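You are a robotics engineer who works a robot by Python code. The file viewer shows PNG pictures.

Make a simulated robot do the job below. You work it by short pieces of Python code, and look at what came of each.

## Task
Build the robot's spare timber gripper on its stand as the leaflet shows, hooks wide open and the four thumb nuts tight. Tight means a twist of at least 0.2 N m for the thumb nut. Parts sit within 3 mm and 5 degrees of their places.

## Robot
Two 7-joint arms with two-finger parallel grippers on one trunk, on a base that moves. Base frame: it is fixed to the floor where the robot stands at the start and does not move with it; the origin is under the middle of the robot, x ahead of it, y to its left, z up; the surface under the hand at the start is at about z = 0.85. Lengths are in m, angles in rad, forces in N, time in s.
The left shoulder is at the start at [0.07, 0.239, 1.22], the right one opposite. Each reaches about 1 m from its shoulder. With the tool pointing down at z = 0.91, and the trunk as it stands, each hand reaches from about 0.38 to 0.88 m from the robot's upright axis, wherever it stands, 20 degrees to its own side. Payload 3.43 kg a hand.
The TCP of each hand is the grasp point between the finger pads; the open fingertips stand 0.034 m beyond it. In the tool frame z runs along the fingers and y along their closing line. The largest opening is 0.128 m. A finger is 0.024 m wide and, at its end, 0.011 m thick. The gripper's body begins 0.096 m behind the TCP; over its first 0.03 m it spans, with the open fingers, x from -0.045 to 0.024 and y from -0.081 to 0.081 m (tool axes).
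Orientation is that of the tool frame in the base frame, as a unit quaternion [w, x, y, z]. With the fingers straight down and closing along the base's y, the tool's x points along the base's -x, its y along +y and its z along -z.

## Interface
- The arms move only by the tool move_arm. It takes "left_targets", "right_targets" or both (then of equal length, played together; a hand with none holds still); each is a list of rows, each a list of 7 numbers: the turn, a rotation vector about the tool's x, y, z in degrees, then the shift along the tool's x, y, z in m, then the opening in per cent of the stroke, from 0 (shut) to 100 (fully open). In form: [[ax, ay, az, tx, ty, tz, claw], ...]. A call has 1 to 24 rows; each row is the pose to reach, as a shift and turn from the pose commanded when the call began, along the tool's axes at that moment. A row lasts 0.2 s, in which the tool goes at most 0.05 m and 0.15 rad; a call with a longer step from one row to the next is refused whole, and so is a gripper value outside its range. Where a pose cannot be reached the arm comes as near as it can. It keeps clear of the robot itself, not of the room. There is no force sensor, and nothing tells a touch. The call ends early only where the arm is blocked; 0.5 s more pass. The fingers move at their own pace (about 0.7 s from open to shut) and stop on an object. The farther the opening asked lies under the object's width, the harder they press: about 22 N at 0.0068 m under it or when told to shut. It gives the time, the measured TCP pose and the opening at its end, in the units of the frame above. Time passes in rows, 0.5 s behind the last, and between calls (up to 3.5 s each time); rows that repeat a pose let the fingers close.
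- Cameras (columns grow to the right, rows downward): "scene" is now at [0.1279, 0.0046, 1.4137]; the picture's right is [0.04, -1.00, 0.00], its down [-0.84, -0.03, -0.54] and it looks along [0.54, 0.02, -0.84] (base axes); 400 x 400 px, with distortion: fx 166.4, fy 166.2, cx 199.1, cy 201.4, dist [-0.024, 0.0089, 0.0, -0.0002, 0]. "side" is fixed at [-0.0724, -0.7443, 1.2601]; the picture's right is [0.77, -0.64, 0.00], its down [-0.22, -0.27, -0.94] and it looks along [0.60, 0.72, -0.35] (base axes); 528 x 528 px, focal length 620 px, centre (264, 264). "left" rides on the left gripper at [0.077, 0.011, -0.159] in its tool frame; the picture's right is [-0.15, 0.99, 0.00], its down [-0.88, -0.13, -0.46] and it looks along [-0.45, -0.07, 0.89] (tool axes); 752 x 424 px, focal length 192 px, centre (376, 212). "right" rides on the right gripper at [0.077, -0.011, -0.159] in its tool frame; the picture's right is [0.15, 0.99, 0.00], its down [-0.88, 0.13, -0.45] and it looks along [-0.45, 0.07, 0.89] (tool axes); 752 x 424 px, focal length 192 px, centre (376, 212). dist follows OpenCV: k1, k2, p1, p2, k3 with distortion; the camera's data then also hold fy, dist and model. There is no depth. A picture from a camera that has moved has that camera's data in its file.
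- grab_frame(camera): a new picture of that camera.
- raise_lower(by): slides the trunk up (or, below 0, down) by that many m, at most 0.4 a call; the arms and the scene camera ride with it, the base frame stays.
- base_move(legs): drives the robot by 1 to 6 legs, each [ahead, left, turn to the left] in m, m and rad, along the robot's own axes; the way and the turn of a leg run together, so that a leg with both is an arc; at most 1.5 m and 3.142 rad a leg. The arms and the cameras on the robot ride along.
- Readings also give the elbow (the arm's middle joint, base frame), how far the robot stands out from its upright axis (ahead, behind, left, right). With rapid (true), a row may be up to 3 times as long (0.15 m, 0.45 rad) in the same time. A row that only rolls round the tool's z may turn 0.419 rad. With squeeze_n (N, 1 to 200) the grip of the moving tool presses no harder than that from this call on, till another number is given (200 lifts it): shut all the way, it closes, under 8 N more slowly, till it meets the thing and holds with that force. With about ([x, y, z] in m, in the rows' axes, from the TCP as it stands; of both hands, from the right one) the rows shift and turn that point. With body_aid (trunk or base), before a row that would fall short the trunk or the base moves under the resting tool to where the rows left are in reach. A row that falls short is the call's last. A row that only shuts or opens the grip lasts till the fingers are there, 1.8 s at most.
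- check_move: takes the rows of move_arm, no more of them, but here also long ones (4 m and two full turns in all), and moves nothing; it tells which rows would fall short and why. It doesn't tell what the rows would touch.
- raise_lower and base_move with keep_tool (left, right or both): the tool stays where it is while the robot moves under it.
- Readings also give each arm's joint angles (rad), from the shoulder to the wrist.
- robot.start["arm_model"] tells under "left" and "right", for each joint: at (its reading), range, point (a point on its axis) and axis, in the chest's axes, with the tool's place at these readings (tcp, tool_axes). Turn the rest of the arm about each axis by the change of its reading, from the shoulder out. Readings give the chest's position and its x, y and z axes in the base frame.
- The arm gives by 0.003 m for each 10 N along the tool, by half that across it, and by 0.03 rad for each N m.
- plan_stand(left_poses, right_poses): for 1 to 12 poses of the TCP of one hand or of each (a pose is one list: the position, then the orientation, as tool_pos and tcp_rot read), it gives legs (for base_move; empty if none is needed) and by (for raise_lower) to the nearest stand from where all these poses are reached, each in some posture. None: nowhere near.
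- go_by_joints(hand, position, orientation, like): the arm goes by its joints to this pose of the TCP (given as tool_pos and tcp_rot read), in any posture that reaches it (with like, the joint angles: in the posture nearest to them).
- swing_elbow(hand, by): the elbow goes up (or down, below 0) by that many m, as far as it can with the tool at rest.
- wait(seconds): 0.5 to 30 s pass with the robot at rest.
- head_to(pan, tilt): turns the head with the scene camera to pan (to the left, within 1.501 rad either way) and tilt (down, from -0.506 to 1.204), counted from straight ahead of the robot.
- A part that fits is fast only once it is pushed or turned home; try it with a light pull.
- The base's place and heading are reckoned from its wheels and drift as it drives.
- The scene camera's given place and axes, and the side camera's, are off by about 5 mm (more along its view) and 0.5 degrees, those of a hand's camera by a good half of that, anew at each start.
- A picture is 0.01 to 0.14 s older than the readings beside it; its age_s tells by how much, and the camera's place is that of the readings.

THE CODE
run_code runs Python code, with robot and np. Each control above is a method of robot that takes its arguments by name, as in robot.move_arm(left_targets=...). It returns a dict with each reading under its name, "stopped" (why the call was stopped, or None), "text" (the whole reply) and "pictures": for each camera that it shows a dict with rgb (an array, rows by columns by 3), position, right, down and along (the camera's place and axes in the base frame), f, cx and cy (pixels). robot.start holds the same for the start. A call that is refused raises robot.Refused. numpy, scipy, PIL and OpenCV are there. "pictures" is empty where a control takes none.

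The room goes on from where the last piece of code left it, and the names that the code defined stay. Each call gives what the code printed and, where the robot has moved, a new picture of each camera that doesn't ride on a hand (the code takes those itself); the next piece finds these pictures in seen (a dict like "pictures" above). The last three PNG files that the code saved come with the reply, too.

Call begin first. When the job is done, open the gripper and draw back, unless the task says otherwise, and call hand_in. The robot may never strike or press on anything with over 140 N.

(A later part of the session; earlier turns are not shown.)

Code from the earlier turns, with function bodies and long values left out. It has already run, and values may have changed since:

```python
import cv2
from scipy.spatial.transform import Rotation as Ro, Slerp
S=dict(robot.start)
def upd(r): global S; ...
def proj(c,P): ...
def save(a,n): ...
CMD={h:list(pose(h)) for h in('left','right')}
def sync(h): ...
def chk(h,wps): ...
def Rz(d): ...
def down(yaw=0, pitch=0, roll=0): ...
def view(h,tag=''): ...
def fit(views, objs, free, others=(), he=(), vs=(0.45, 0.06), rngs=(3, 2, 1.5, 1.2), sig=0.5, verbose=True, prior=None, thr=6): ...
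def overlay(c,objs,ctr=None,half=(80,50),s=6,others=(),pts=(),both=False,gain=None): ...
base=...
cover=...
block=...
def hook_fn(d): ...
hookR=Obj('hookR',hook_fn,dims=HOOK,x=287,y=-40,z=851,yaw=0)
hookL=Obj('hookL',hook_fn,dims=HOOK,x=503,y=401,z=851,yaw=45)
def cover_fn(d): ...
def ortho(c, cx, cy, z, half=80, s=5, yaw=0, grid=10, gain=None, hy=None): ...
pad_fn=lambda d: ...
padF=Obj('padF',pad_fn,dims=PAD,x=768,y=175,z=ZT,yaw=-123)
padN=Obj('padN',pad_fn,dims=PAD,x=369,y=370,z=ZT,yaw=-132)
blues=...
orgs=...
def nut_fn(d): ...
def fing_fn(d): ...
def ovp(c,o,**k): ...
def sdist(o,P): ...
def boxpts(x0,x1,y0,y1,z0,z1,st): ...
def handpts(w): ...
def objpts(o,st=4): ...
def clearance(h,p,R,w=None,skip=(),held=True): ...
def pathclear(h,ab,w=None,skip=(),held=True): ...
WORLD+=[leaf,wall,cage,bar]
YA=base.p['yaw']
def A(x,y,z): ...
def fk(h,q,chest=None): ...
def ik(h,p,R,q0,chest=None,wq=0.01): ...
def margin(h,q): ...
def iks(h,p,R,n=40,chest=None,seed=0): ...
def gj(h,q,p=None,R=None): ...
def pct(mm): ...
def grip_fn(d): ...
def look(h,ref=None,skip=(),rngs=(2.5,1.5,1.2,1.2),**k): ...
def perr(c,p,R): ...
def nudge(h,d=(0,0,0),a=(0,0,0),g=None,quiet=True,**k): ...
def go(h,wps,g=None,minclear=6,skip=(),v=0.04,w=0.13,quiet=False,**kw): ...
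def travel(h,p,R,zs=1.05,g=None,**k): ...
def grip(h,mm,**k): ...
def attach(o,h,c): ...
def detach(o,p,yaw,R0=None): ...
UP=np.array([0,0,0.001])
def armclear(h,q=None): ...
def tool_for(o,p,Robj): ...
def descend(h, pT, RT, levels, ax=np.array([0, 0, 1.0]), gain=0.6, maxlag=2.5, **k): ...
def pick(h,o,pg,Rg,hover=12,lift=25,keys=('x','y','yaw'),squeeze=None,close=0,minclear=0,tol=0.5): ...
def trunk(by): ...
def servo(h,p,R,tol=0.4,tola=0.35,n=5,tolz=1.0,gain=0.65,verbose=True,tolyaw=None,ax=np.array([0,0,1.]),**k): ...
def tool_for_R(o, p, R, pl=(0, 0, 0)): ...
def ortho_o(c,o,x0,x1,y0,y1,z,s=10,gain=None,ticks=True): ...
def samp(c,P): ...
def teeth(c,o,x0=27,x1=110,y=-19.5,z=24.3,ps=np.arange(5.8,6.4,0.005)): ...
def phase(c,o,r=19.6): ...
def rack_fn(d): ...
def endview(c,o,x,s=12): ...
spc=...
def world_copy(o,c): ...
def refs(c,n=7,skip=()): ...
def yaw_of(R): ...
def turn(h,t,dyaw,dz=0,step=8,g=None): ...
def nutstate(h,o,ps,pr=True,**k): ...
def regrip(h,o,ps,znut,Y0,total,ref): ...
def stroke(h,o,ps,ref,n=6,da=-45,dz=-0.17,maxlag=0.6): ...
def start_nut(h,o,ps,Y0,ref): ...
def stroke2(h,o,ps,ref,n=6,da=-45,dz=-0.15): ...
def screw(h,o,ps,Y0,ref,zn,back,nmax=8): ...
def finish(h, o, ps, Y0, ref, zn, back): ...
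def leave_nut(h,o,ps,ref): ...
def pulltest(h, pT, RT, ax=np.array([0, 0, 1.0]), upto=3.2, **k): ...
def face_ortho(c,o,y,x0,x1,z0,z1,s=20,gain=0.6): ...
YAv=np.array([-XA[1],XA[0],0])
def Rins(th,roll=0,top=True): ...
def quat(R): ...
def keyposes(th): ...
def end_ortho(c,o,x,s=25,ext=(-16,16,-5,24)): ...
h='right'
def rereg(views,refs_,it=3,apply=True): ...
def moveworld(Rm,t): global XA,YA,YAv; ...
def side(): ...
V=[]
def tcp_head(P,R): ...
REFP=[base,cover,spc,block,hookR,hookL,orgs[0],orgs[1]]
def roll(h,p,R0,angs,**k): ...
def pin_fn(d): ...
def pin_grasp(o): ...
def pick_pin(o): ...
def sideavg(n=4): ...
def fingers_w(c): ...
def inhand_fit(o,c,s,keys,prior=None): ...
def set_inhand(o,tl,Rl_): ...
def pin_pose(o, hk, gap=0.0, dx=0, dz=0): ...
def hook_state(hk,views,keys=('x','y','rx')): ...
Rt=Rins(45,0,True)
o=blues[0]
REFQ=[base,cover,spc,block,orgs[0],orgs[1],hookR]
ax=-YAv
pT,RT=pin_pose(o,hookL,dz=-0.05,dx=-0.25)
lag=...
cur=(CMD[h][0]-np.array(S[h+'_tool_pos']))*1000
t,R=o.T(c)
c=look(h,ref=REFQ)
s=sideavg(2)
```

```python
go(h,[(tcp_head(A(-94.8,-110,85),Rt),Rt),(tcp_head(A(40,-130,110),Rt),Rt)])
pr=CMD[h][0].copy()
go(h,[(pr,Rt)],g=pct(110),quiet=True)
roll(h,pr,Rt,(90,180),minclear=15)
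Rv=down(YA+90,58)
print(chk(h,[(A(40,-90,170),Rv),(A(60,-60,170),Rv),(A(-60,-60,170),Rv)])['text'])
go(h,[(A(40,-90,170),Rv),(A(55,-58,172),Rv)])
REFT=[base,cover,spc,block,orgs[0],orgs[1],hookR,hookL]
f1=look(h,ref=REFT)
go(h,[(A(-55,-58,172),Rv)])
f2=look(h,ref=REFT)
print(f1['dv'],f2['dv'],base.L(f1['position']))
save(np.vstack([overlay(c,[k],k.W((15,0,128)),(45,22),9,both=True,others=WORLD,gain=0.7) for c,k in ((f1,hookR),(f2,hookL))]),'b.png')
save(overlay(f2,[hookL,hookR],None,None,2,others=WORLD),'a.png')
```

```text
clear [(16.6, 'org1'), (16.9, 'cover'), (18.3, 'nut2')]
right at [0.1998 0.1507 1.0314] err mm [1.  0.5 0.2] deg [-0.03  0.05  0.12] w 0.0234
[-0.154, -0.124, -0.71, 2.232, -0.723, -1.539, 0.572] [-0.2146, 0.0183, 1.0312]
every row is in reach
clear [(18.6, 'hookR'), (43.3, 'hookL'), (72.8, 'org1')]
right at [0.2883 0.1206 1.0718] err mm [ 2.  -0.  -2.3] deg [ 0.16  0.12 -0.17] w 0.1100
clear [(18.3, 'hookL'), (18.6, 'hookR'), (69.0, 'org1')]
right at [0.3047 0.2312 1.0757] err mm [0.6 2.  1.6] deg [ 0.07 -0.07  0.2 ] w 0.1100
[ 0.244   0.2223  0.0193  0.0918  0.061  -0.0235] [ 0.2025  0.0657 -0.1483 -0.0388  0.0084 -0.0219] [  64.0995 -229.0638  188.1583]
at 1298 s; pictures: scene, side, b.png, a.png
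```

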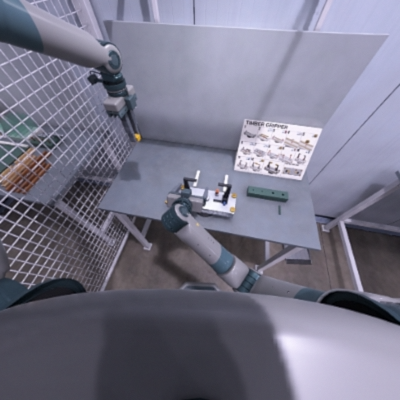

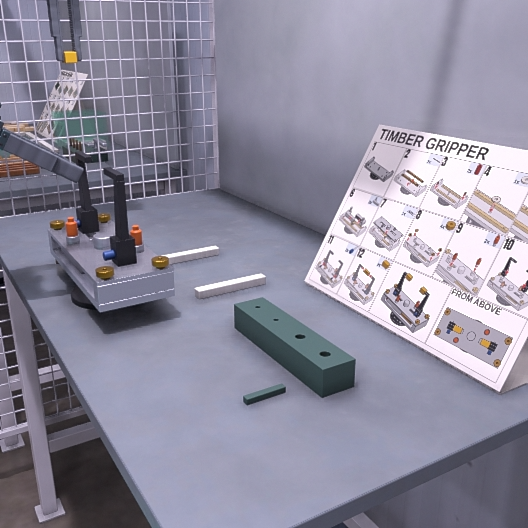

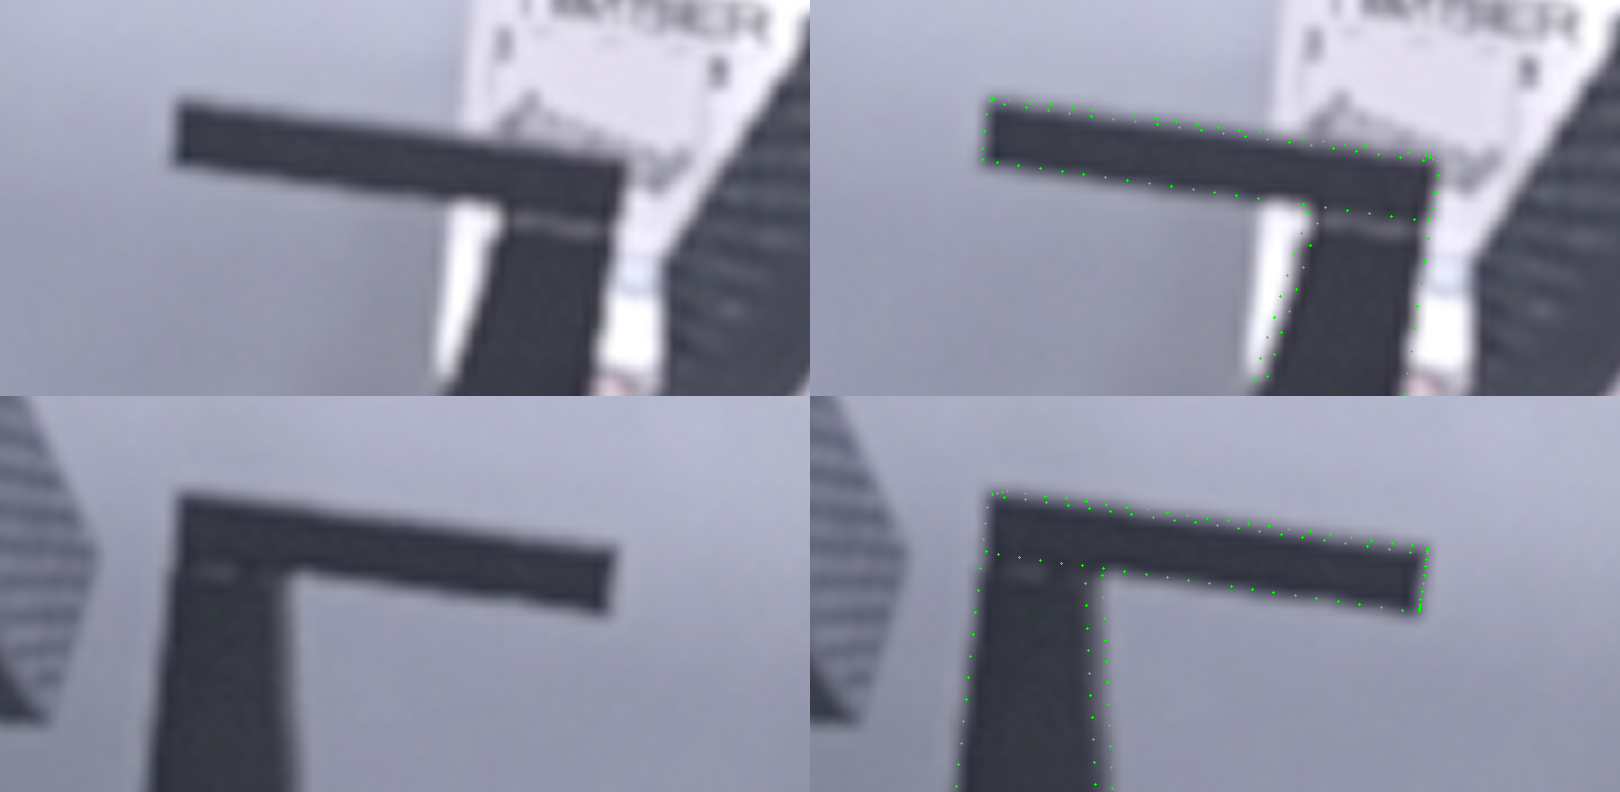

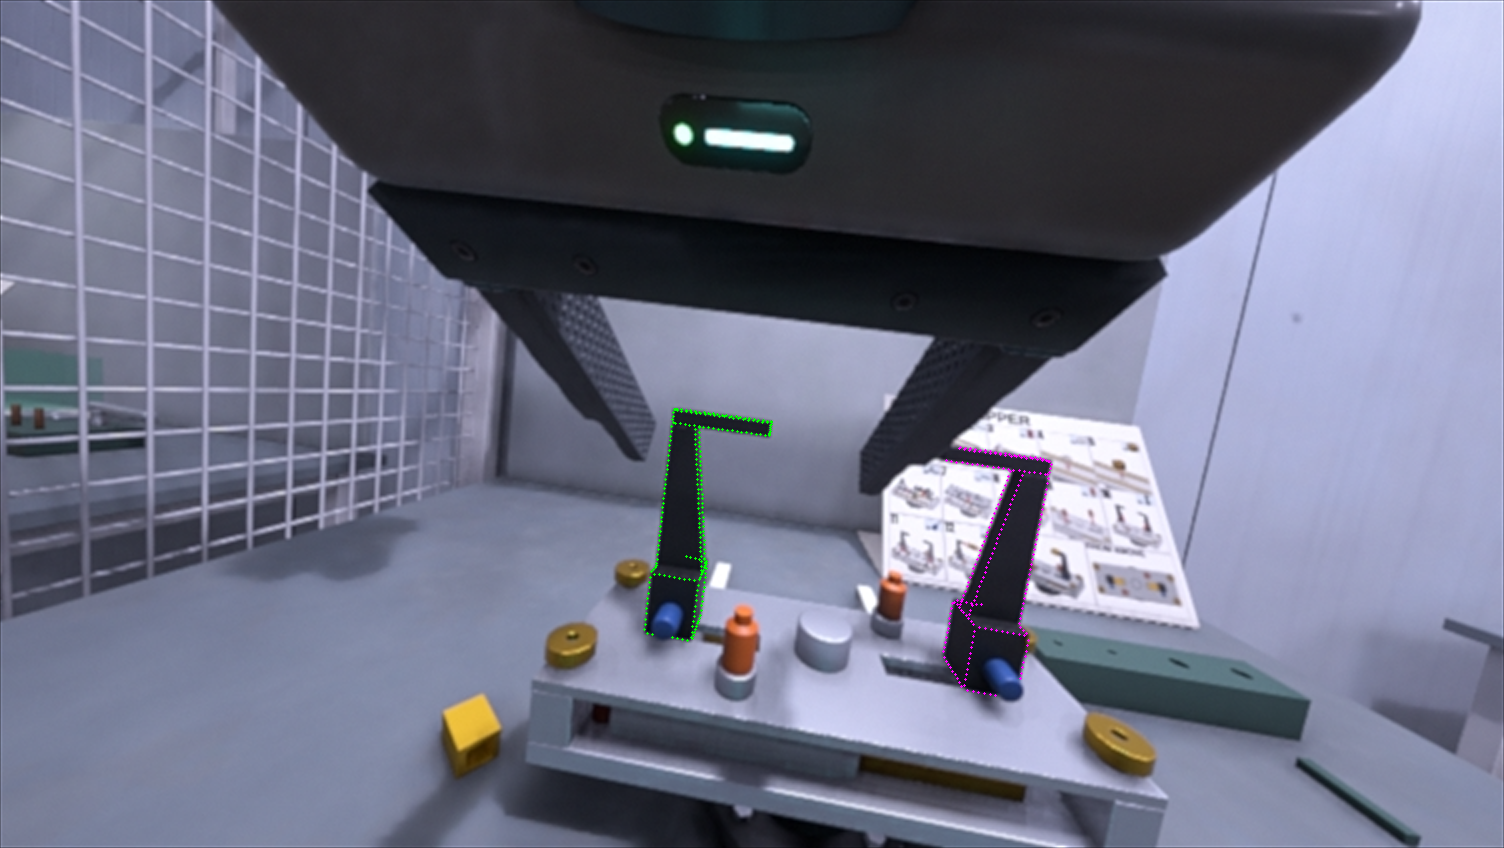

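```python
fit([f1,f2],REFT,{hookR:['x','y','ry','H','tt','t1'],hookL:['x','y','ry']},others=WORLD)
def tipc(k): return k.W((k.d['t1'],0,k.d['H']-k.d['tt']/2))
for k in (hookL,hookR): print(base.L(tipc(k)),base.L(k.W((0,0,15))))
go(h,[(A(-55,-110,190),Rv),(A(150,-110,200),Rv),(np.array([0.24,-0.16,1.18]),Rv)],g=pct(60))
print(S['right_elbow'],S['stands out'])
upd(robot.base_move(legs=[[0,-0.2,0]]));print(S['stopped'],S['robot x, y, heading'],S['chest position'],S['left_elbow'])
sync('left');sync('right');print(CMD['left'][0],CMD['right'][0])
```

```text
n 2210 med|r| 0.20
  hookR x=338.29(0.16) y=71.47(0.12) ry=-0.07(0.07) H=136.39(0.08) tt=8.45(0.10) t1=44.63(0.18)
  hookL x=368.97(0.18) y=258.48(0.11) ry=-0.08(0.07)
[-50.0252   1.6427 168.0278] [-94.481    1.2515  50.8005]
[ 50.5828   1.771  167.9633] [95.075   1.3366 50.75  ]
Traceback (most recent call last):
  File "code160", line 4, in <module>
    go(h,[(A(-55,-110,190),Rv),(A(150,-110,200),Rv),(np.array([0.24,-0.16,1.18]),Rv)],g=pct(60))
    ~~^^^^^^^^^^^^^^^^^^^^^^^^^^^^^^^^^^^^^^^^^^^^^^^^^^^^^^^^^^^^^^^^^^^^^^^^^^^^^^^^^^^^^^^^^^
RuntimeError: right hand would fall short: row 9, 10, 11, 12, 13, 14, 15 (row 9: joint 4 at its end (1 is at the shoulder); short by 0.007 m and 0.0 rad; the last pose is in reach with the trunk moved by -0.4 m; with body_aid the robot looks for a place from which the rows are in reach)
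at 1298 s; pictures: scene, side
```

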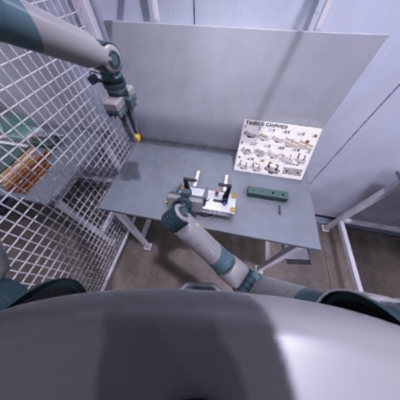

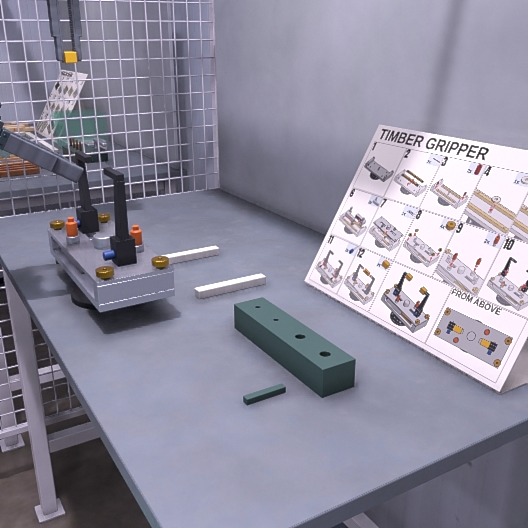

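```python
go(h,[(A(-55,-80,175),Rv),(A(190,-75,175),Rv),(np.array([0.35,-0.12,1.10]),Rv)],g=pct(60))
print(S['right_elbow'],S['stands out'])
upd(robot.base_move(legs=[[0,-0.2,0]]));print(S['stopped'],S['robot x, y, heading'],S['chest position'],S['left_elbow'])
sync('left');sync('right');print(CMD['left'][0],CMD['right'][0])
```

```text
clear [(25.6, 'hookL'), (36.6, 'hookR'), (72.9, 'org1')]
right at [ 0.3503 -0.118   1.1007] err mm [0.3 2.  0.7] deg [-0.07 -0.11 -0.02] w 0.0601
[-0.089, -0.2933, 1.1036] [0.769, 0.299, 0.499, 0.557]
None [-0.247, -0.0146, -0.009] [-0.2411, -0.0193, 1.4538] [0.1745, 0.3964, 1.6375]
[0.4571 0.2681 1.2478] [ 0.3484 -0.3196  1.0999]
at 1304 s; pictures: scene, side
```

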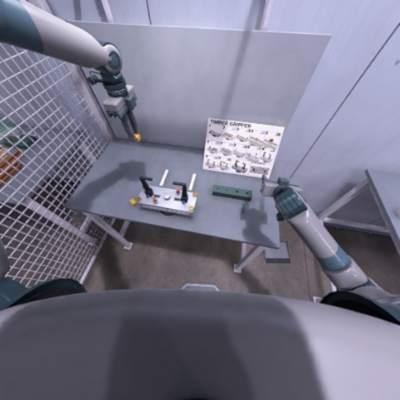

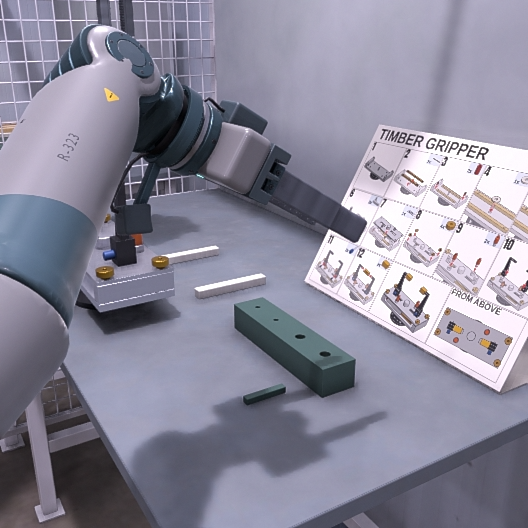

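```python
REFA=[base,cover,spc,block,hookR,hookL,orgs[0],orgs[1],padN]
go('right',[(np.array([0.30,-0.12,1.05]),Rv),(A(120,-95,150),Rv),(A(0,-105,160),Rv)],g=pct(110),minclear=25)
print(S['right_joint angles'],S['right_elbow'])
V=[view('right')]
h='left'
for p,R in ((A(-60,60,250),down(YA)),(A(-10,70,245),down(YA+60)),(A(-30,110,215),down(YA-45))):
    go(h,[(p,R)],minclear=25,quiet=True);V.append(view(h));print(S['left_joint angles'],S['left_elbow'])
rereg(V,REFA)
c=V[2];fit([c],REFA,{},others=WORLD,verbose=True,rngs=(2,1.5,1.2),sig=0.8);print(c['dv'])
save(overlay(c,REFA,A(0,0,30),(160,90),4,others=WORLD),'a.png')
```

```text
Traceback (most recent call last):
  File "code162", line 2, in <module>
    go('right',[(np.array([0.30,-0.12,1.05]),Rv),(A(120,-95,150),Rv),(A(0,-105,160),Rv)],g=pct(110),minclear=25)
    ~~^^^^^^^^^^^^^^^^^^^^^^^^^^^^^^^^^^^^^^^^^^^^^^^^^^^^^^^^^^^^^^^^^^^^^^^^^^^^^^^^^^^^^^^^^^^^^^^^^^^^^^^^^^
RuntimeError: too close [(23.7, 'hookR'), (65.6, 'hookL'), (66.3, 'rackB')]
at 1304 s; pictures: none, as the robot has not moved
```

```python
go('right',[(np.array([0.26,-0.15,1.04]),Rv),(A(140,-108,140),Rv),(A(0,-108,160),Rv)],g=pct(110),minclear=25)
print(S['right_joint angles'],S['right_elbow'])
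V=[view('right')]
h='left'
for p,R in ((A(-60,60,250),down(YA)),(A(-10,70,245),down(YA+60)),(A(-30,110,215),down(YA-45))):
    go(h,[(p,R)],minclear=25,quiet=True);V.append(view(h));print(S['left_joint angles'],S['left_elbow'])
rereg(V,REFA)
c=V[2];fit([c],REFA,{},others=WORLD,verbose=True,rngs=(2,1.5,1.2),sig=0.8);print(c['dv'])
save(overlay(c,REFA,A(0,0,30),(160,90),4,others=WORLD),'a.png')
```

```text
clear [(52.6, 'hookR'), (64.9, 'nut3'), (68.9, 'org1')]
right at [0.2463 0.1848 1.0617] err mm [ 0.5  1.8 -0.4] deg [0.05 0.13 0.03] w 0.1098
[1.239, -0.398, -2.082, 1.595, 0.485, -1.916, 2.292] [0.1856, -0.0666, 1.3151]
[1.866, 0.541, -2.253, 1.559, 1.861, -1.061, -0.867] [0.197, 0.4207, 1.5485]
[1.805, 0.475, -2.161, 1.536, 1.82, -1.105, 0.262] [0.2118, 0.3901, 1.5316]
[1.663, 0.468, -2.026, 1.342, 1.754, -1.183, -1.684] [0.224, 0.3882, 1.4796]
shift [-1.48  1.44  0.29] yaw 0.015 per view [array([0.73, 0.1 , 0.54]), array([-0.04,  0.27,  0.45]), array([-0.56, -0.3 ,  0.06]), array([-0.13, -0.07,  0.09])]
shift [ 0.   -0.01  0.29] yaw -0.005 per view [array([0.64, 0.11, 0.51]), array([0.01, 0.26, 0.55]), array([-0.51, -0.31,  0.02]), array([-0.14, -0.06,  0.09])]
shift [0.   0.   0.29] yaw -0.002 per view [array([0.63, 0.11, 0.51]), array([0.01, 0.26, 0.55]), array([-0.5 , -0.31,  0.03]), array([-0.14, -0.05,  0.09])]
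n 1110 med|r| 0.20
[ 0.459   0.238  -0.006   0.0413 -0.0228  0.0706]
at 1320 s; pictures: scene, side, a.png
```

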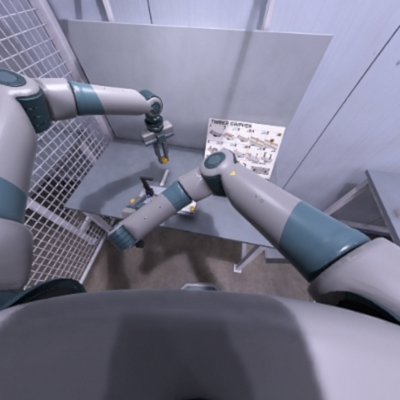

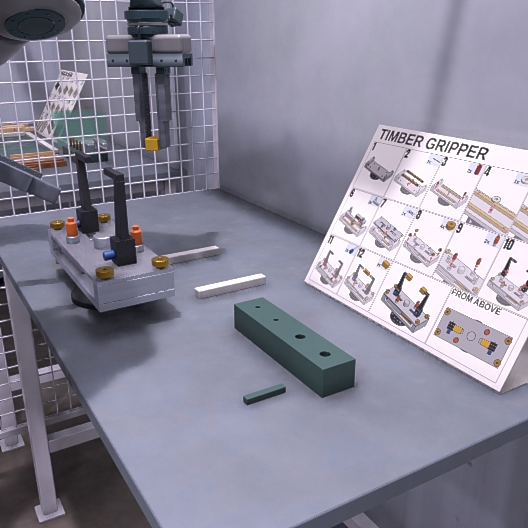

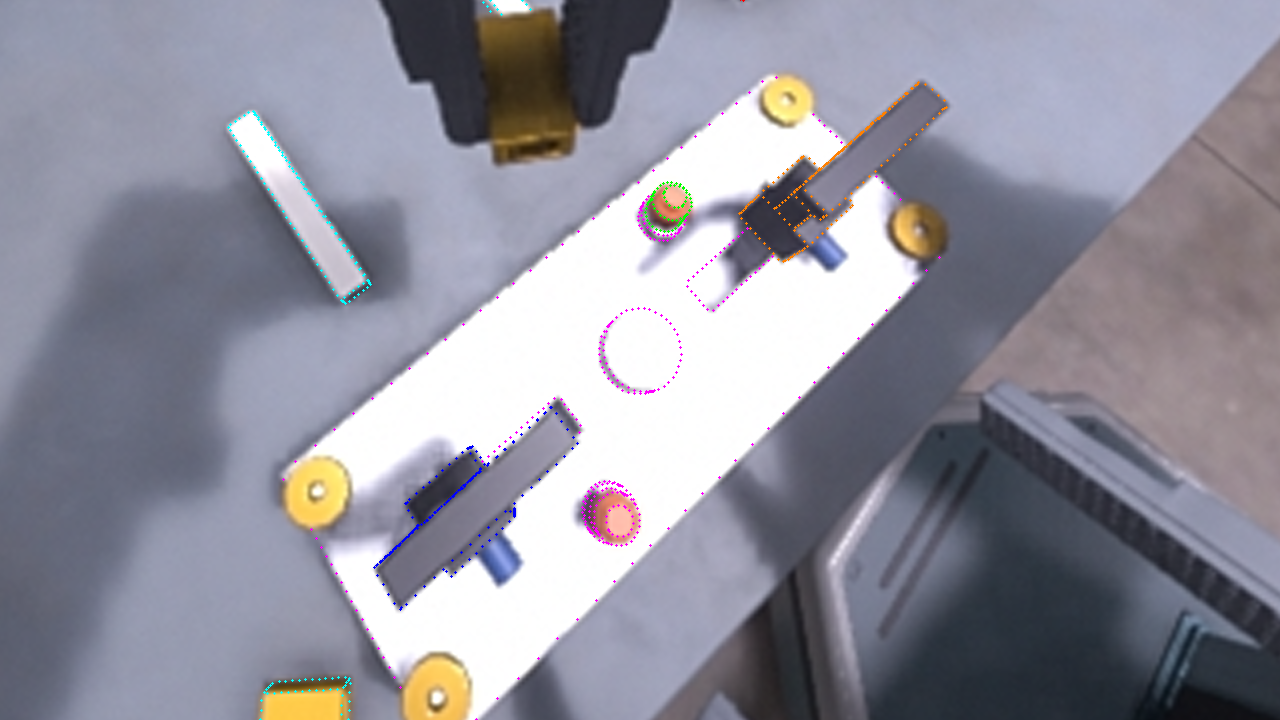

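```python
o=padF;h='left'
def sleeve_pose(o,hk,flip=False,dy=0,dz=0):
    t,R=hk.T();zc=hk.d['H']-hk.d['tt']/2
    Rs=Rz(hk.p['yaw']+(180 if flip else 0))
    ctr=hk.W((31.0,dy,zc+dz));p=ctr-Rs@np.array([0,0,o.d['H']/2])/1000
    pT,RT=tool_for(o,p,Rs);return pT,RT,Rz(hk.p['yaw'])[:,0],p
pT,RT,ax,seat=sleeve_pose(o,hookL)
print(base.L(pT),Ro.from_matrix(RT@down(YA).T).as_rotvec()*57.3)
go(h,[(pT+0.05*ax+45*UP,RT),(pT+0.042*ax,RT)],v=0.03)
print(S['left_joint angles'],S['left_elbow'])
REFS=[base,cover,spc,padN,orgs[0],orgs[1],hookL]
c=servo(h,pT+0.037*ax,RT,tol=0.4,n=3,ax=ax,ref=REFS)
cr=look('right',ref=REFA);s=sideavg(3);wc=world_copy(o,c)
save(overlay(c,[o,hookL],tipc(hookL),(40,45),9,both=True,others=WORLD,gain=0.7),'a.png')
save(overlay(cr,[wc,hookL],tipc(hookL),(35,20),11,both=True,others=WORLD+[fingers_w(c)],gain=0.7),'b.png')
save(overlay(s,[wc,hookL],tipc(hookL),(30,20),12,both=True,others=WORLD+[fingers_w(c)],gain=0.7),'c.png')
```

```text
[-63.5399   1.6468 195.7564] [0.0599 0.2063 0.5904]
clear [(10.5, 'hookL'), (51.1, 'hookR'), (87.8, 'org1')]
left at [0.3548 0.187  1.1009] err mm [-1.7 -0.8  3.1] deg [-0.31 -0.27 -0.03] w 0.0211
[1.744, 0.6, -2.155, 1.78, 1.616, -1.065, -0.59] [0.196, 0.4396, 1.4994]
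  servo [ 1.93  5.73 -2.4 ] [0.31 0.2  0.02]
  servo [-0.02  1.66  0.68] [0.27 0.24 0.02]
  servo [-0.41  0.31  0.63] [0.3  0.21 0.03]
  servo [ 0.44 -0.51  0.45] [ 0.24  0.21 -0.02]
at 1324 s; pictures: scene, side, a.png, b.png, c.png
```

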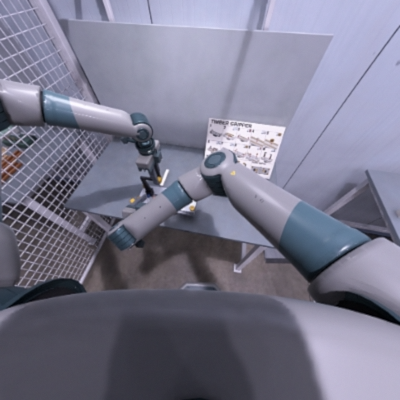

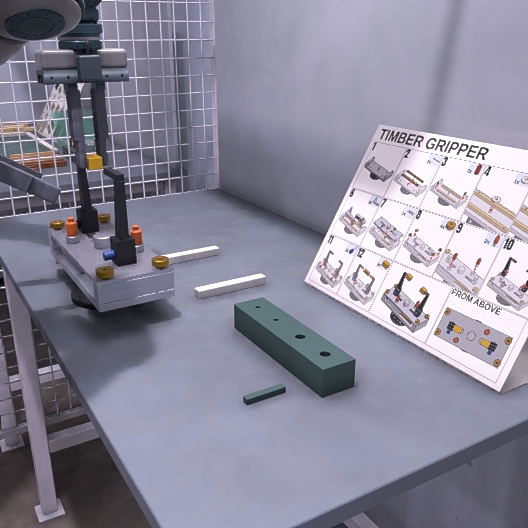

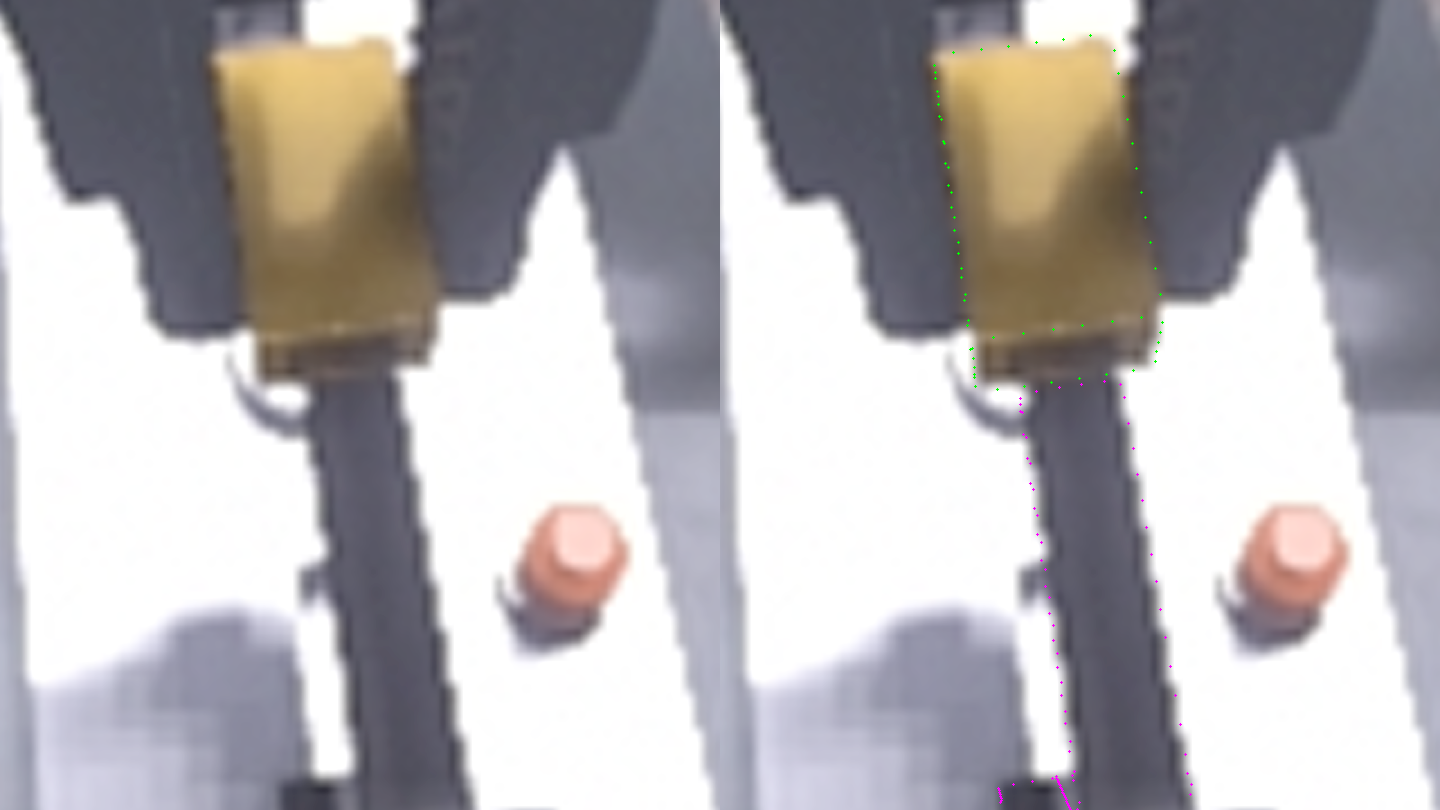

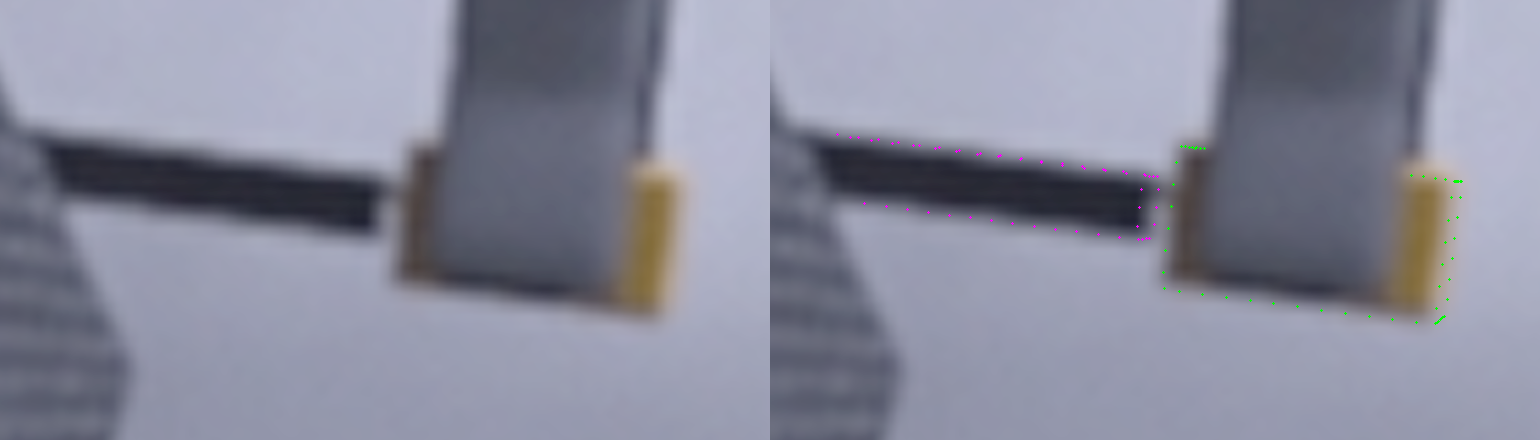

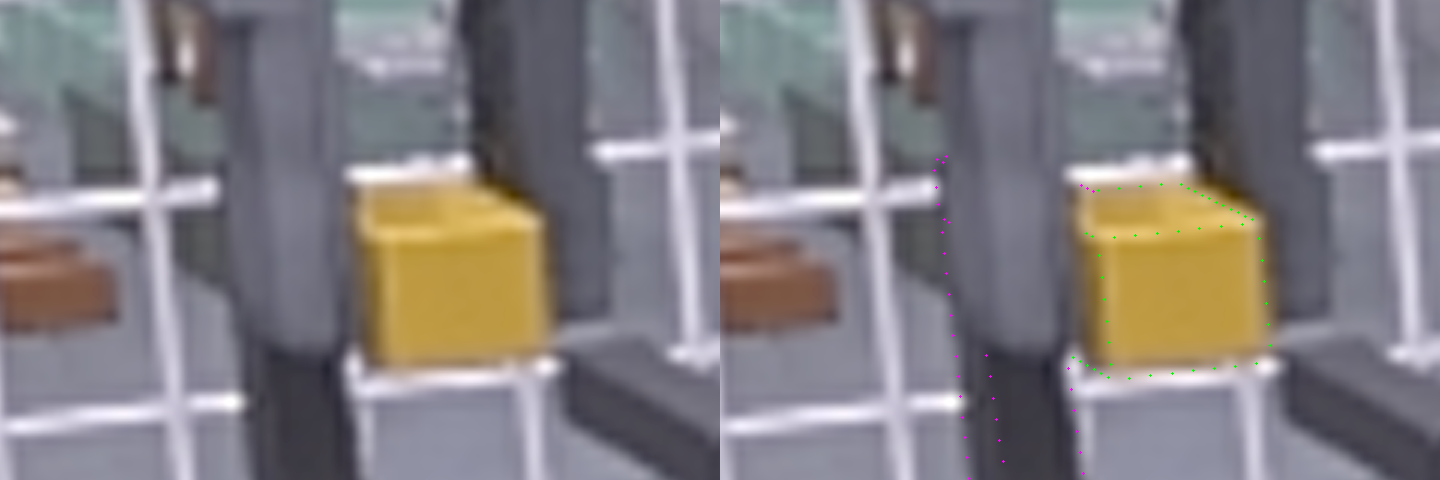

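```python
def avgview(h,n=4,**k):
    c=look(h,**k);ims=[c['rgb'].astype(float)]+[view(h)['rgb'].astype(float) for _ in range(n-1)]
    c['rgb']=np.mean(ims,0).round().astype(np.uint8);c.pop('lin',None);return c
def zprof(c,X0,X1,Y,z0=150,z1=186):
    zs=np.arange(z0,z1,0.1);out=0
    for X in np.linspace(X0,X1,7):
        uv=proj(c,np.array([A(X,Y,z) for z in zs])).astype(np.float32)
        out=out+cv2.remap(c['rgb'].astype(np.float32),uv[None,:,0],uv[None,:,1],cv2.INTER_CUBIC)[0]/7
    g=np.linalg.norm(out[8:]-out[:-8],axis=1);zz=zs[4:-4];m=(z0+z1)/2
    def pk(k):
        gg=g*k;w=np.clip(gg-0.5*gg.max(),0,None);return (w*zz).sum()/w.sum()
    lo,hi=pk(zz<m),pk(zz>m);return np.round([lo,hi,(lo+hi)/2,hi-lo],2)
cr=avgview('right',ref=REFA);c=look(h,ref=REFS);wc=world_copy(o,c)
xo=base.L(wc.W((-17.8,0,9.25)));xc=base.L(wc.W((17.8,0,9.25)));print('model open end',xo,'closed',xc)
print('bar',zprof(cr,-60,-54,1.7),zprof(cr,-78,-70,1.7))
print('sleeve open',zprof(cr,xo[0]+1.5,xo[0]+3.5,-9),'closed',zprof(cr,xc[0]-3.5,xc[0]-1.5,-9))
print(base.L(cr['position']))
```

```text
model open end [-44.7944   1.2969 167.5242] closed [ -9.1965   1.6648 167.6498]
bar [163.72 172.15 167.94   8.43] [163.74 172.16 167.95   8.42]
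sleeve open [158.92 177.2  168.06  18.28] closed [158.67 176.88 167.78  18.21]
[   9.3046 -278.6123  176.8561]
at 1324 s; pictures: none, as the robot has not moved
```

```python
pT,RT,ax,seat=sleeve_pose(o,hookL,dz=-0.5)
REFS2=[base,cover,spc,padN,orgs[0],orgs[1]]
c,lag=descend(h,pT,RT,[35,33,31.5,30,28.5,27,25],ax=ax,ref=REFS,maxlag=2.2)
cr=look('right',ref=REFA);wc=world_copy(o,c)
save(overlay(c,[o,hookL],tipc(hookL),(40,45),9,both=True,others=WORLD,gain=0.7),'a.png')
save(overlay(cr,[wc,hookL],tipc(hookL),(45,30),9,both=True,others=WORLD+[fingers_w(c)],gain=0.7),'b.png')
```

```text
aim 35.0 at 34.71 lag -0.29 lat [-0.07  0.01  0.23] ang [ 0.21  0.28 -0.03] w 0.0211
  aim 33.0 at 32.11 lag -0.89 lat [-0.42  0.07  0.53] ang [ 0.35  0.22 -0.03] w 0.0211
  aim 31.5 at 31.40 lag -0.10 lat [-0.46  0.07  0.05] ang [ 0.28  0.21 -0.01] w 0.0211
  aim 30.0 at 29.68 lag -0.32 lat [ 0.04 -0.01 -0.78] ang [0.3  0.2  0.03] w 0.0211
  aim 28.5 at 28.45 lag -0.05 lat [ 0.13 -0.02 -1.4 ] ang [0.28 0.24 0.02] w 0.0211
  aim 27.0 at 28.34 lag 1.34 lat [ 0.06 -0.01 -1.3 ] ang [0.31 0.27 0.03] w 0.0211
  aim 25.0 at 26.61 lag 1.61 lat [ 0.08 -0.01 -1.22] ang [0.36 0.36 0.13] w 0.0211
at 1328 s; pictures: scene, side, a.png, b.png
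```

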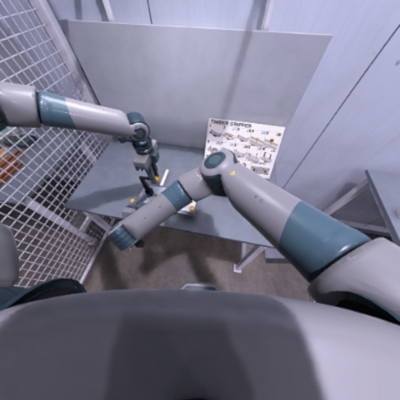

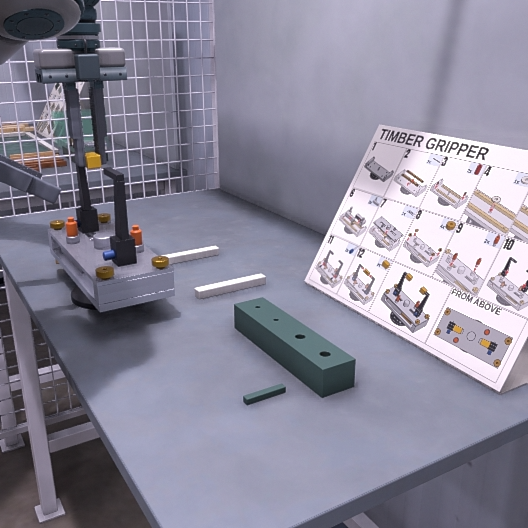

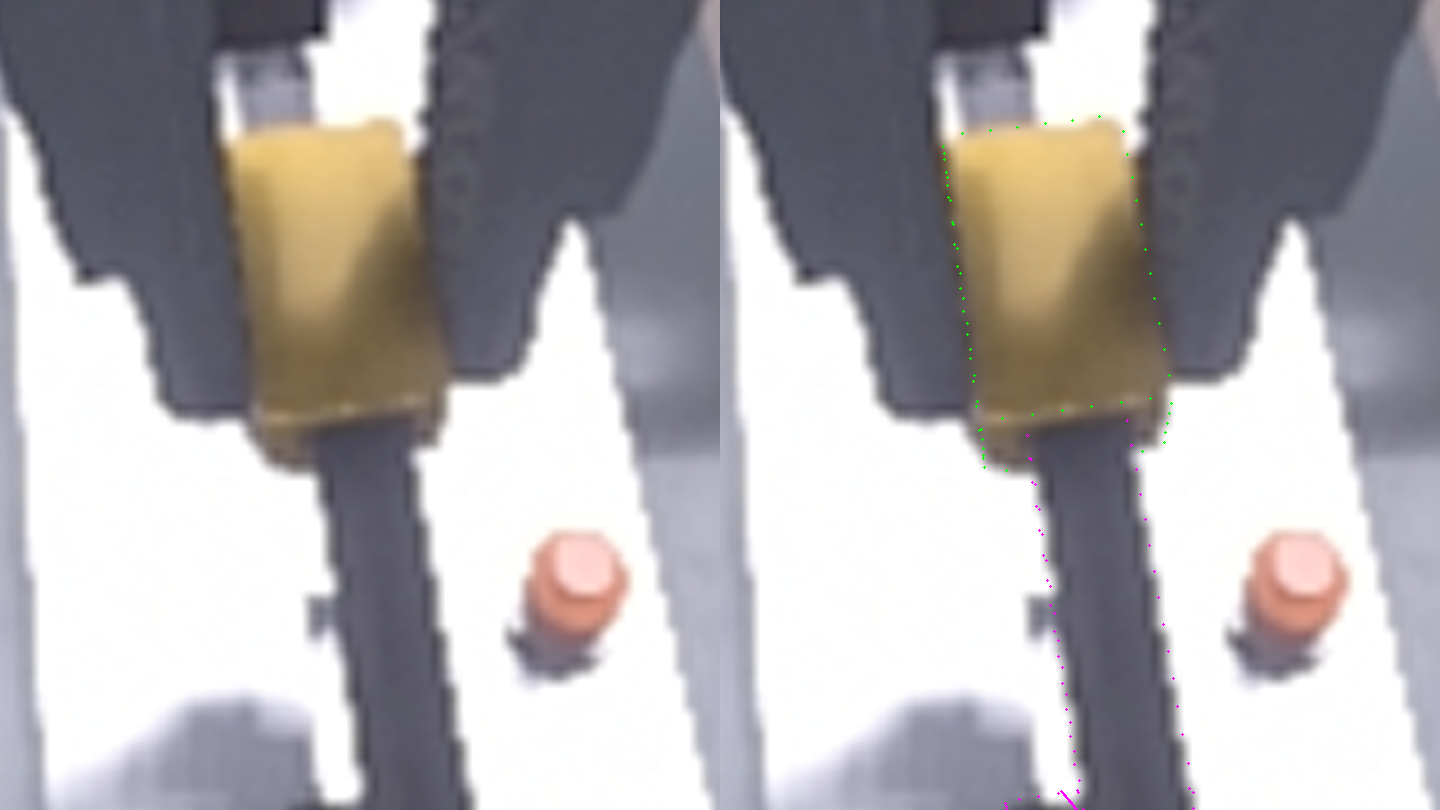

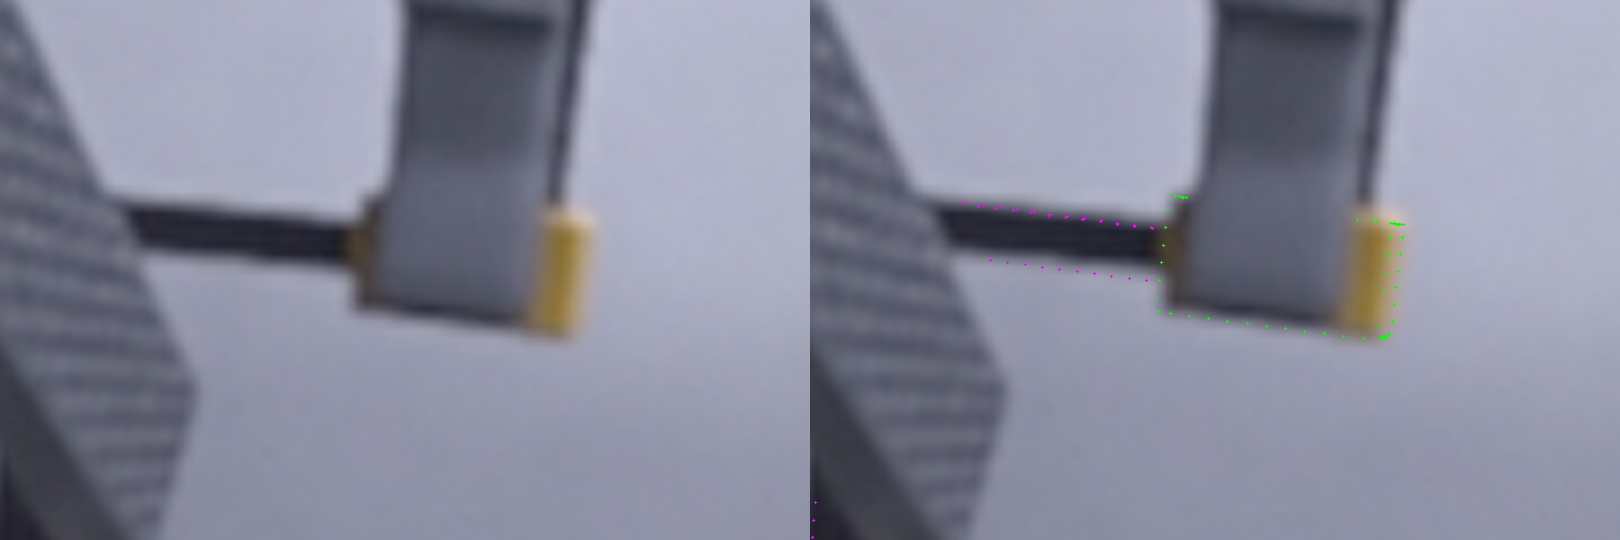

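```python
print('cmd-meas',(CMD[h][0]-np.array(S[h+'_tool_pos']))*1000)
cr0=avgview('right',ref=[base,cover,spc,block,hookR,orgs[0],orgs[1],padN])
print('bar pushed',zprof(cr0,-64,-60,1.7),zprof(cr0,-80,-74,1.7))
nudge(h,ax*10+np.array([0,0,1.0]),v=0.006)
c=look(h,ref=REFS2);print(perr(c,pT,RT))
REFF=[base,cover,spc,block,hookR,orgs[0],orgs[1],padN]
cr=avgview('right',ref=REFF)
print('bar',zprof(cr,-60,-54,1.7),zprof(cr,-78,-70,1.7))
fit([c,cr],[hookL],{hookL:['x','y','yaw','rx','ry']},others=WORLD+[fingers_w(c)],vs=None)
print(base.L(tipc(hookL)),base.L(hookL.W((0,0,15))))
wc=world_copy(o,c)
xo=base.L(wc.W((-17.8,0,9.25)));xc=base.L(wc.W((17.8,0,9.25)));print('model open end',xo,'closed',xc)
print('sleeve open',zprof(cr,xo[0]+1.5,xo[0]+3.5,-9),'closed',zprof(cr,xc[0]-3.5,xc[0]-1.5,-9))
save(overlay(c,[o,hookL],tipc(hookL),(40,45),9,both=True,others=WORLD,gain=0.7),'a.png')
save(overlay(cr,[wc,hookL],tipc(hookL),(45,30),9,both=True,others=WORLD+[fingers_w(c)],gain=0.7),'b.png')
```

```text
cmd-meas [ 0.1705  1.5259 -3.37  ]
bar pushed [165.41 173.53 169.47   8.12] [164.97 173.11 169.04   8.14]
(array([ 4.5085, 34.1425,  0.0561]), array([0.2477, 0.1181, 0.0527]))
bar [163.69 172.19 167.94   8.51] [163.84 172.23 168.03   8.39]
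n 373 med|r| 0.17
  hookL x=368.00(0.14) y=259.89(0.10) yaw=-99.54(0.20) rx=0.08(0.07) ry=-0.46(0.06)
[-50.9432   1.4138 168.3124] [-94.6406   1.7473  50.8   ]
model open end [-46.9232   2.5059 167.3749] closed [-11.3249   2.8248 167.5158]
sleeve open [157.55 176.42 166.99  18.86] closed [157.22 175.48 166.35  18.26]
at 1329 s; pictures: scene, side, a.png, b.png
```

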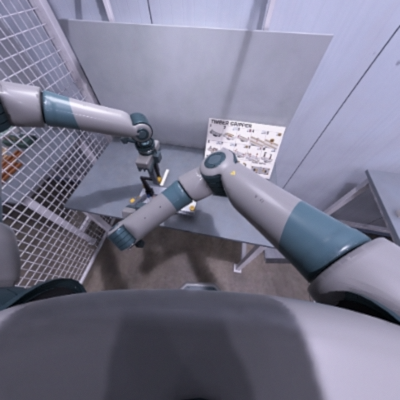

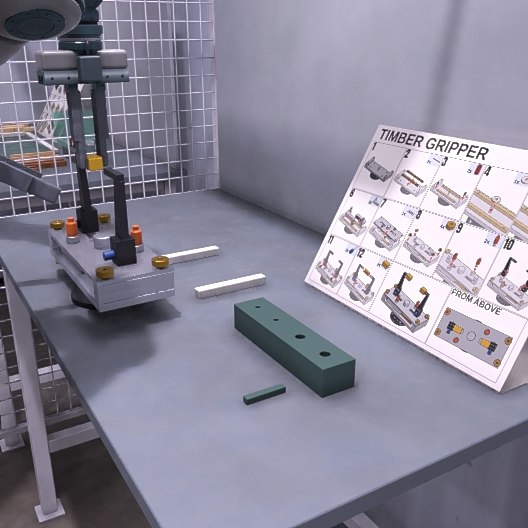

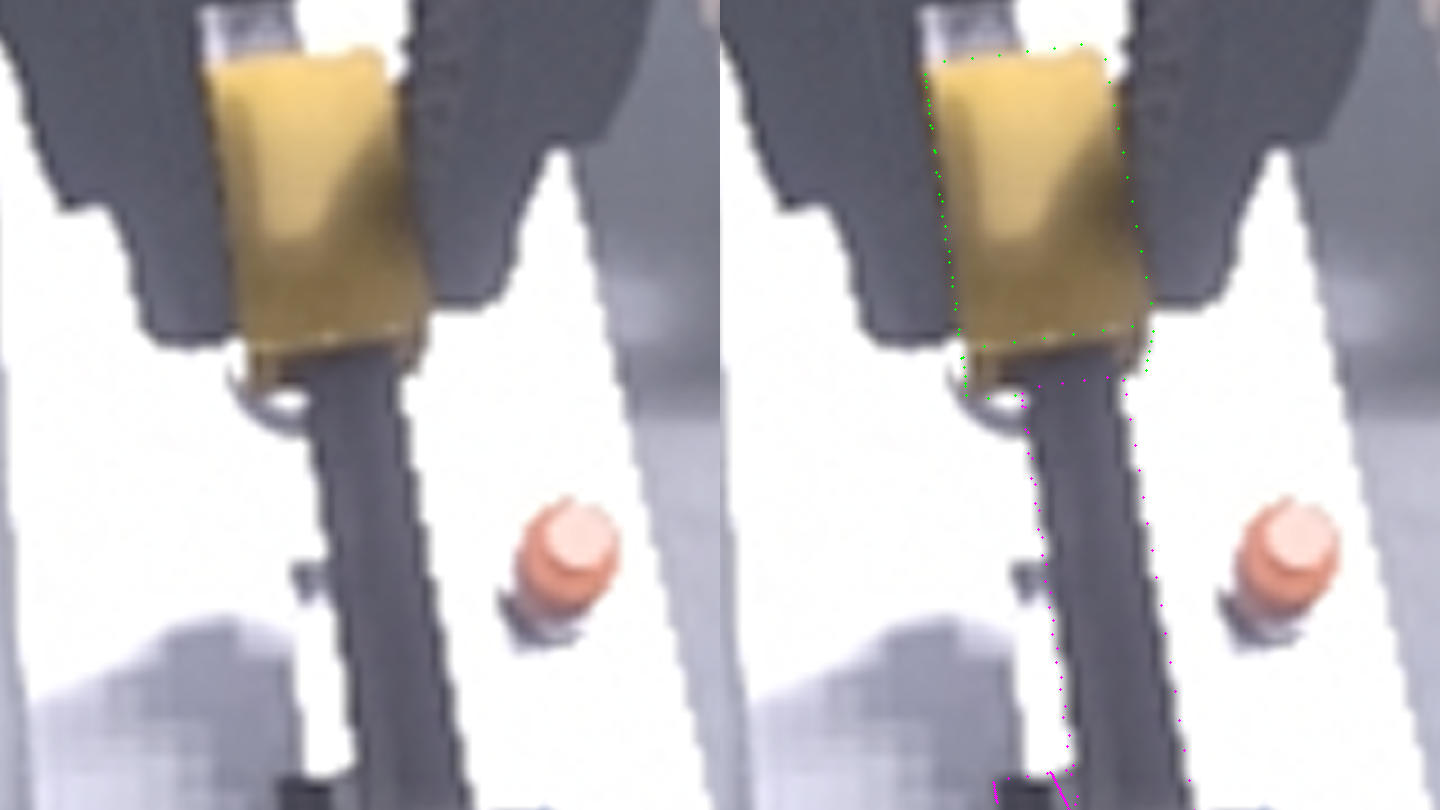

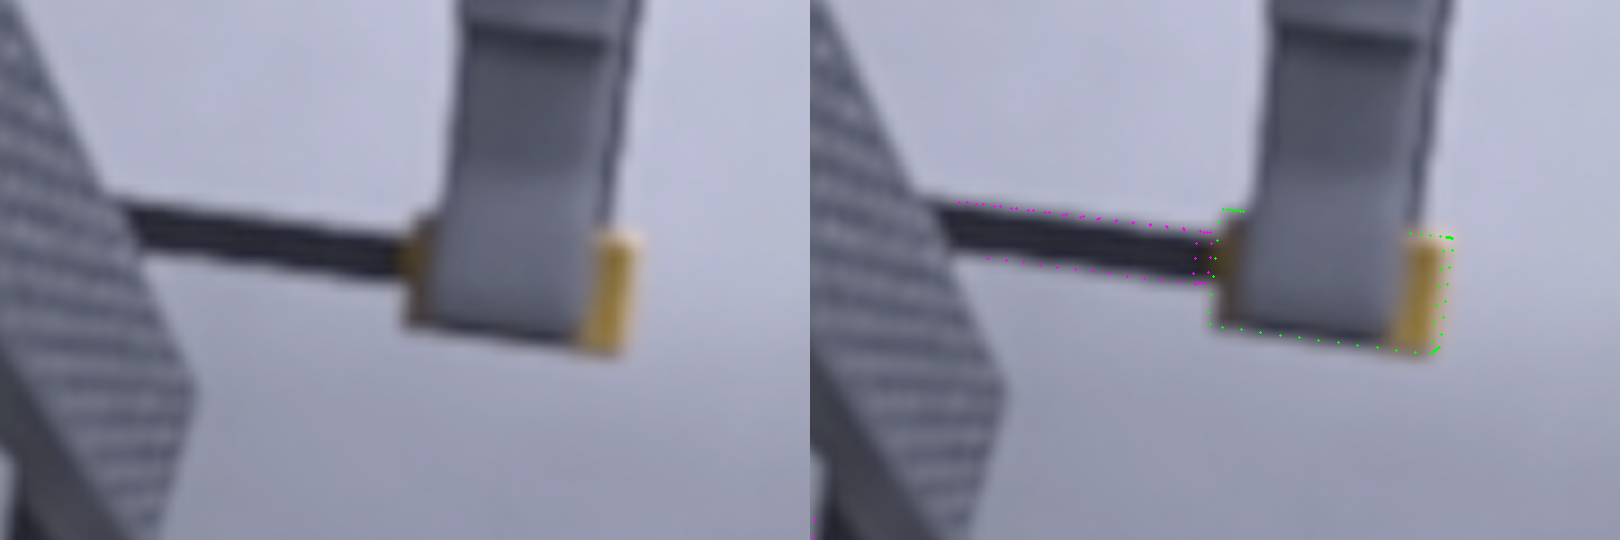

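```python
hookL.p['ry']=-0.1
nudge(h,ax*4+np.array([0,0,0.9]),v=0.006)
c=avgview(h,ref=REFS2)
def yprof(c,X0,X1,z,y0=-16,y1=19,raw=False):
    ys=np.arange(y0,y1,0.1);out=0
    for X in np.linspace(X0,X1,7):
        uv=proj(c,np.array([A(X,y,z) for y in ys])).astype(np.float32)
        out=out+cv2.remap(c['rgb'].astype(np.float32),uv[None,:,0],uv[None,:,1],cv2.INTER_CUBIC)[0]/7
    if raw: return ys,out
    g=np.linalg.norm(out[8:]-out[:-8],axis=1);yy=ys[4:-4];m=(y0+y1)/2
    def pk(k):
        gg=g*k;w=np.clip(gg-0.5*gg.max(),0,None)*(np.abs(yy-yy[gg.argmax()])<1.5);return (w*yy).sum()/w.sum()
    lo,hi=pk(yy<m),pk(yy>m);return np.round([lo,hi,(lo+hi)/2,hi-lo],2)
wc=world_copy(o,c);xo=base.L(wc.W((-17.8,0,9.25)));xc=base.L(wc.W((17.8,0,9.25)));print('model open end',xo,'closed',xc,'cam',base.L(c['position']))
for X in (-56,-64,-75,-90): print('bar',X,yprof(c,X-2,X+2,172.2,-8,11))
for d in (2,8,16,26,32): print('sleeve',d,yprof(c,xo[0]+d-1,xo[0]+d+1,xo[2]+9.25,-13,17))
o_=dict(o.p);fit([c],[o],{o:['x','y','yaw']},others=WORLD,vs=None,rngs=(1.5,1.2));o.p.update(o_);print(o_)
im=end_ortho(c,wc,-17.8);save(im,'b.png')
save(overlay(c,[o,hookL],tipc(hookL),(25,25),14,both=True,others=WORLD,gain=1.0),'a.png')
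```

```text
model open end [-41.6593   2.0672 168.1589] closed [ -6.0611   2.4001 168.3061] cam [-105.0439   12.8924  356.439 ]
bar -56 [-4.5   6.6   1.05 11.1 ]
bar -64 [-4.6   6.55  0.97 11.15]
bar -75 [-4.61  6.52  0.95 11.13]
bar -90 [-4.77  6.74  0.99 11.52]
sleeve 2 [-8.25 13.12  2.44 21.37]
sleeve 8 [-8.65 12.45  1.9  21.1 ]
sleeve 16 [0.77 8.5  4.63 7.73]
sleeve 26 [-8.39 12.47  2.04 20.86]
sleeve 32 [-10.45  12.32   0.93  22.77]
n 64 med|r| 0.28
  padF x=-0.22(0.19) y=-0.31(0.11) yaw=-0.97(0.44)
{'x': 0.1, 'y': 0, 'z': np.float64(37.00477986661816), 'yaw': -0.15, 'rx': 0, 'ry': 0}
at 1330 s; pictures: scene, side, b.png, a.png
```

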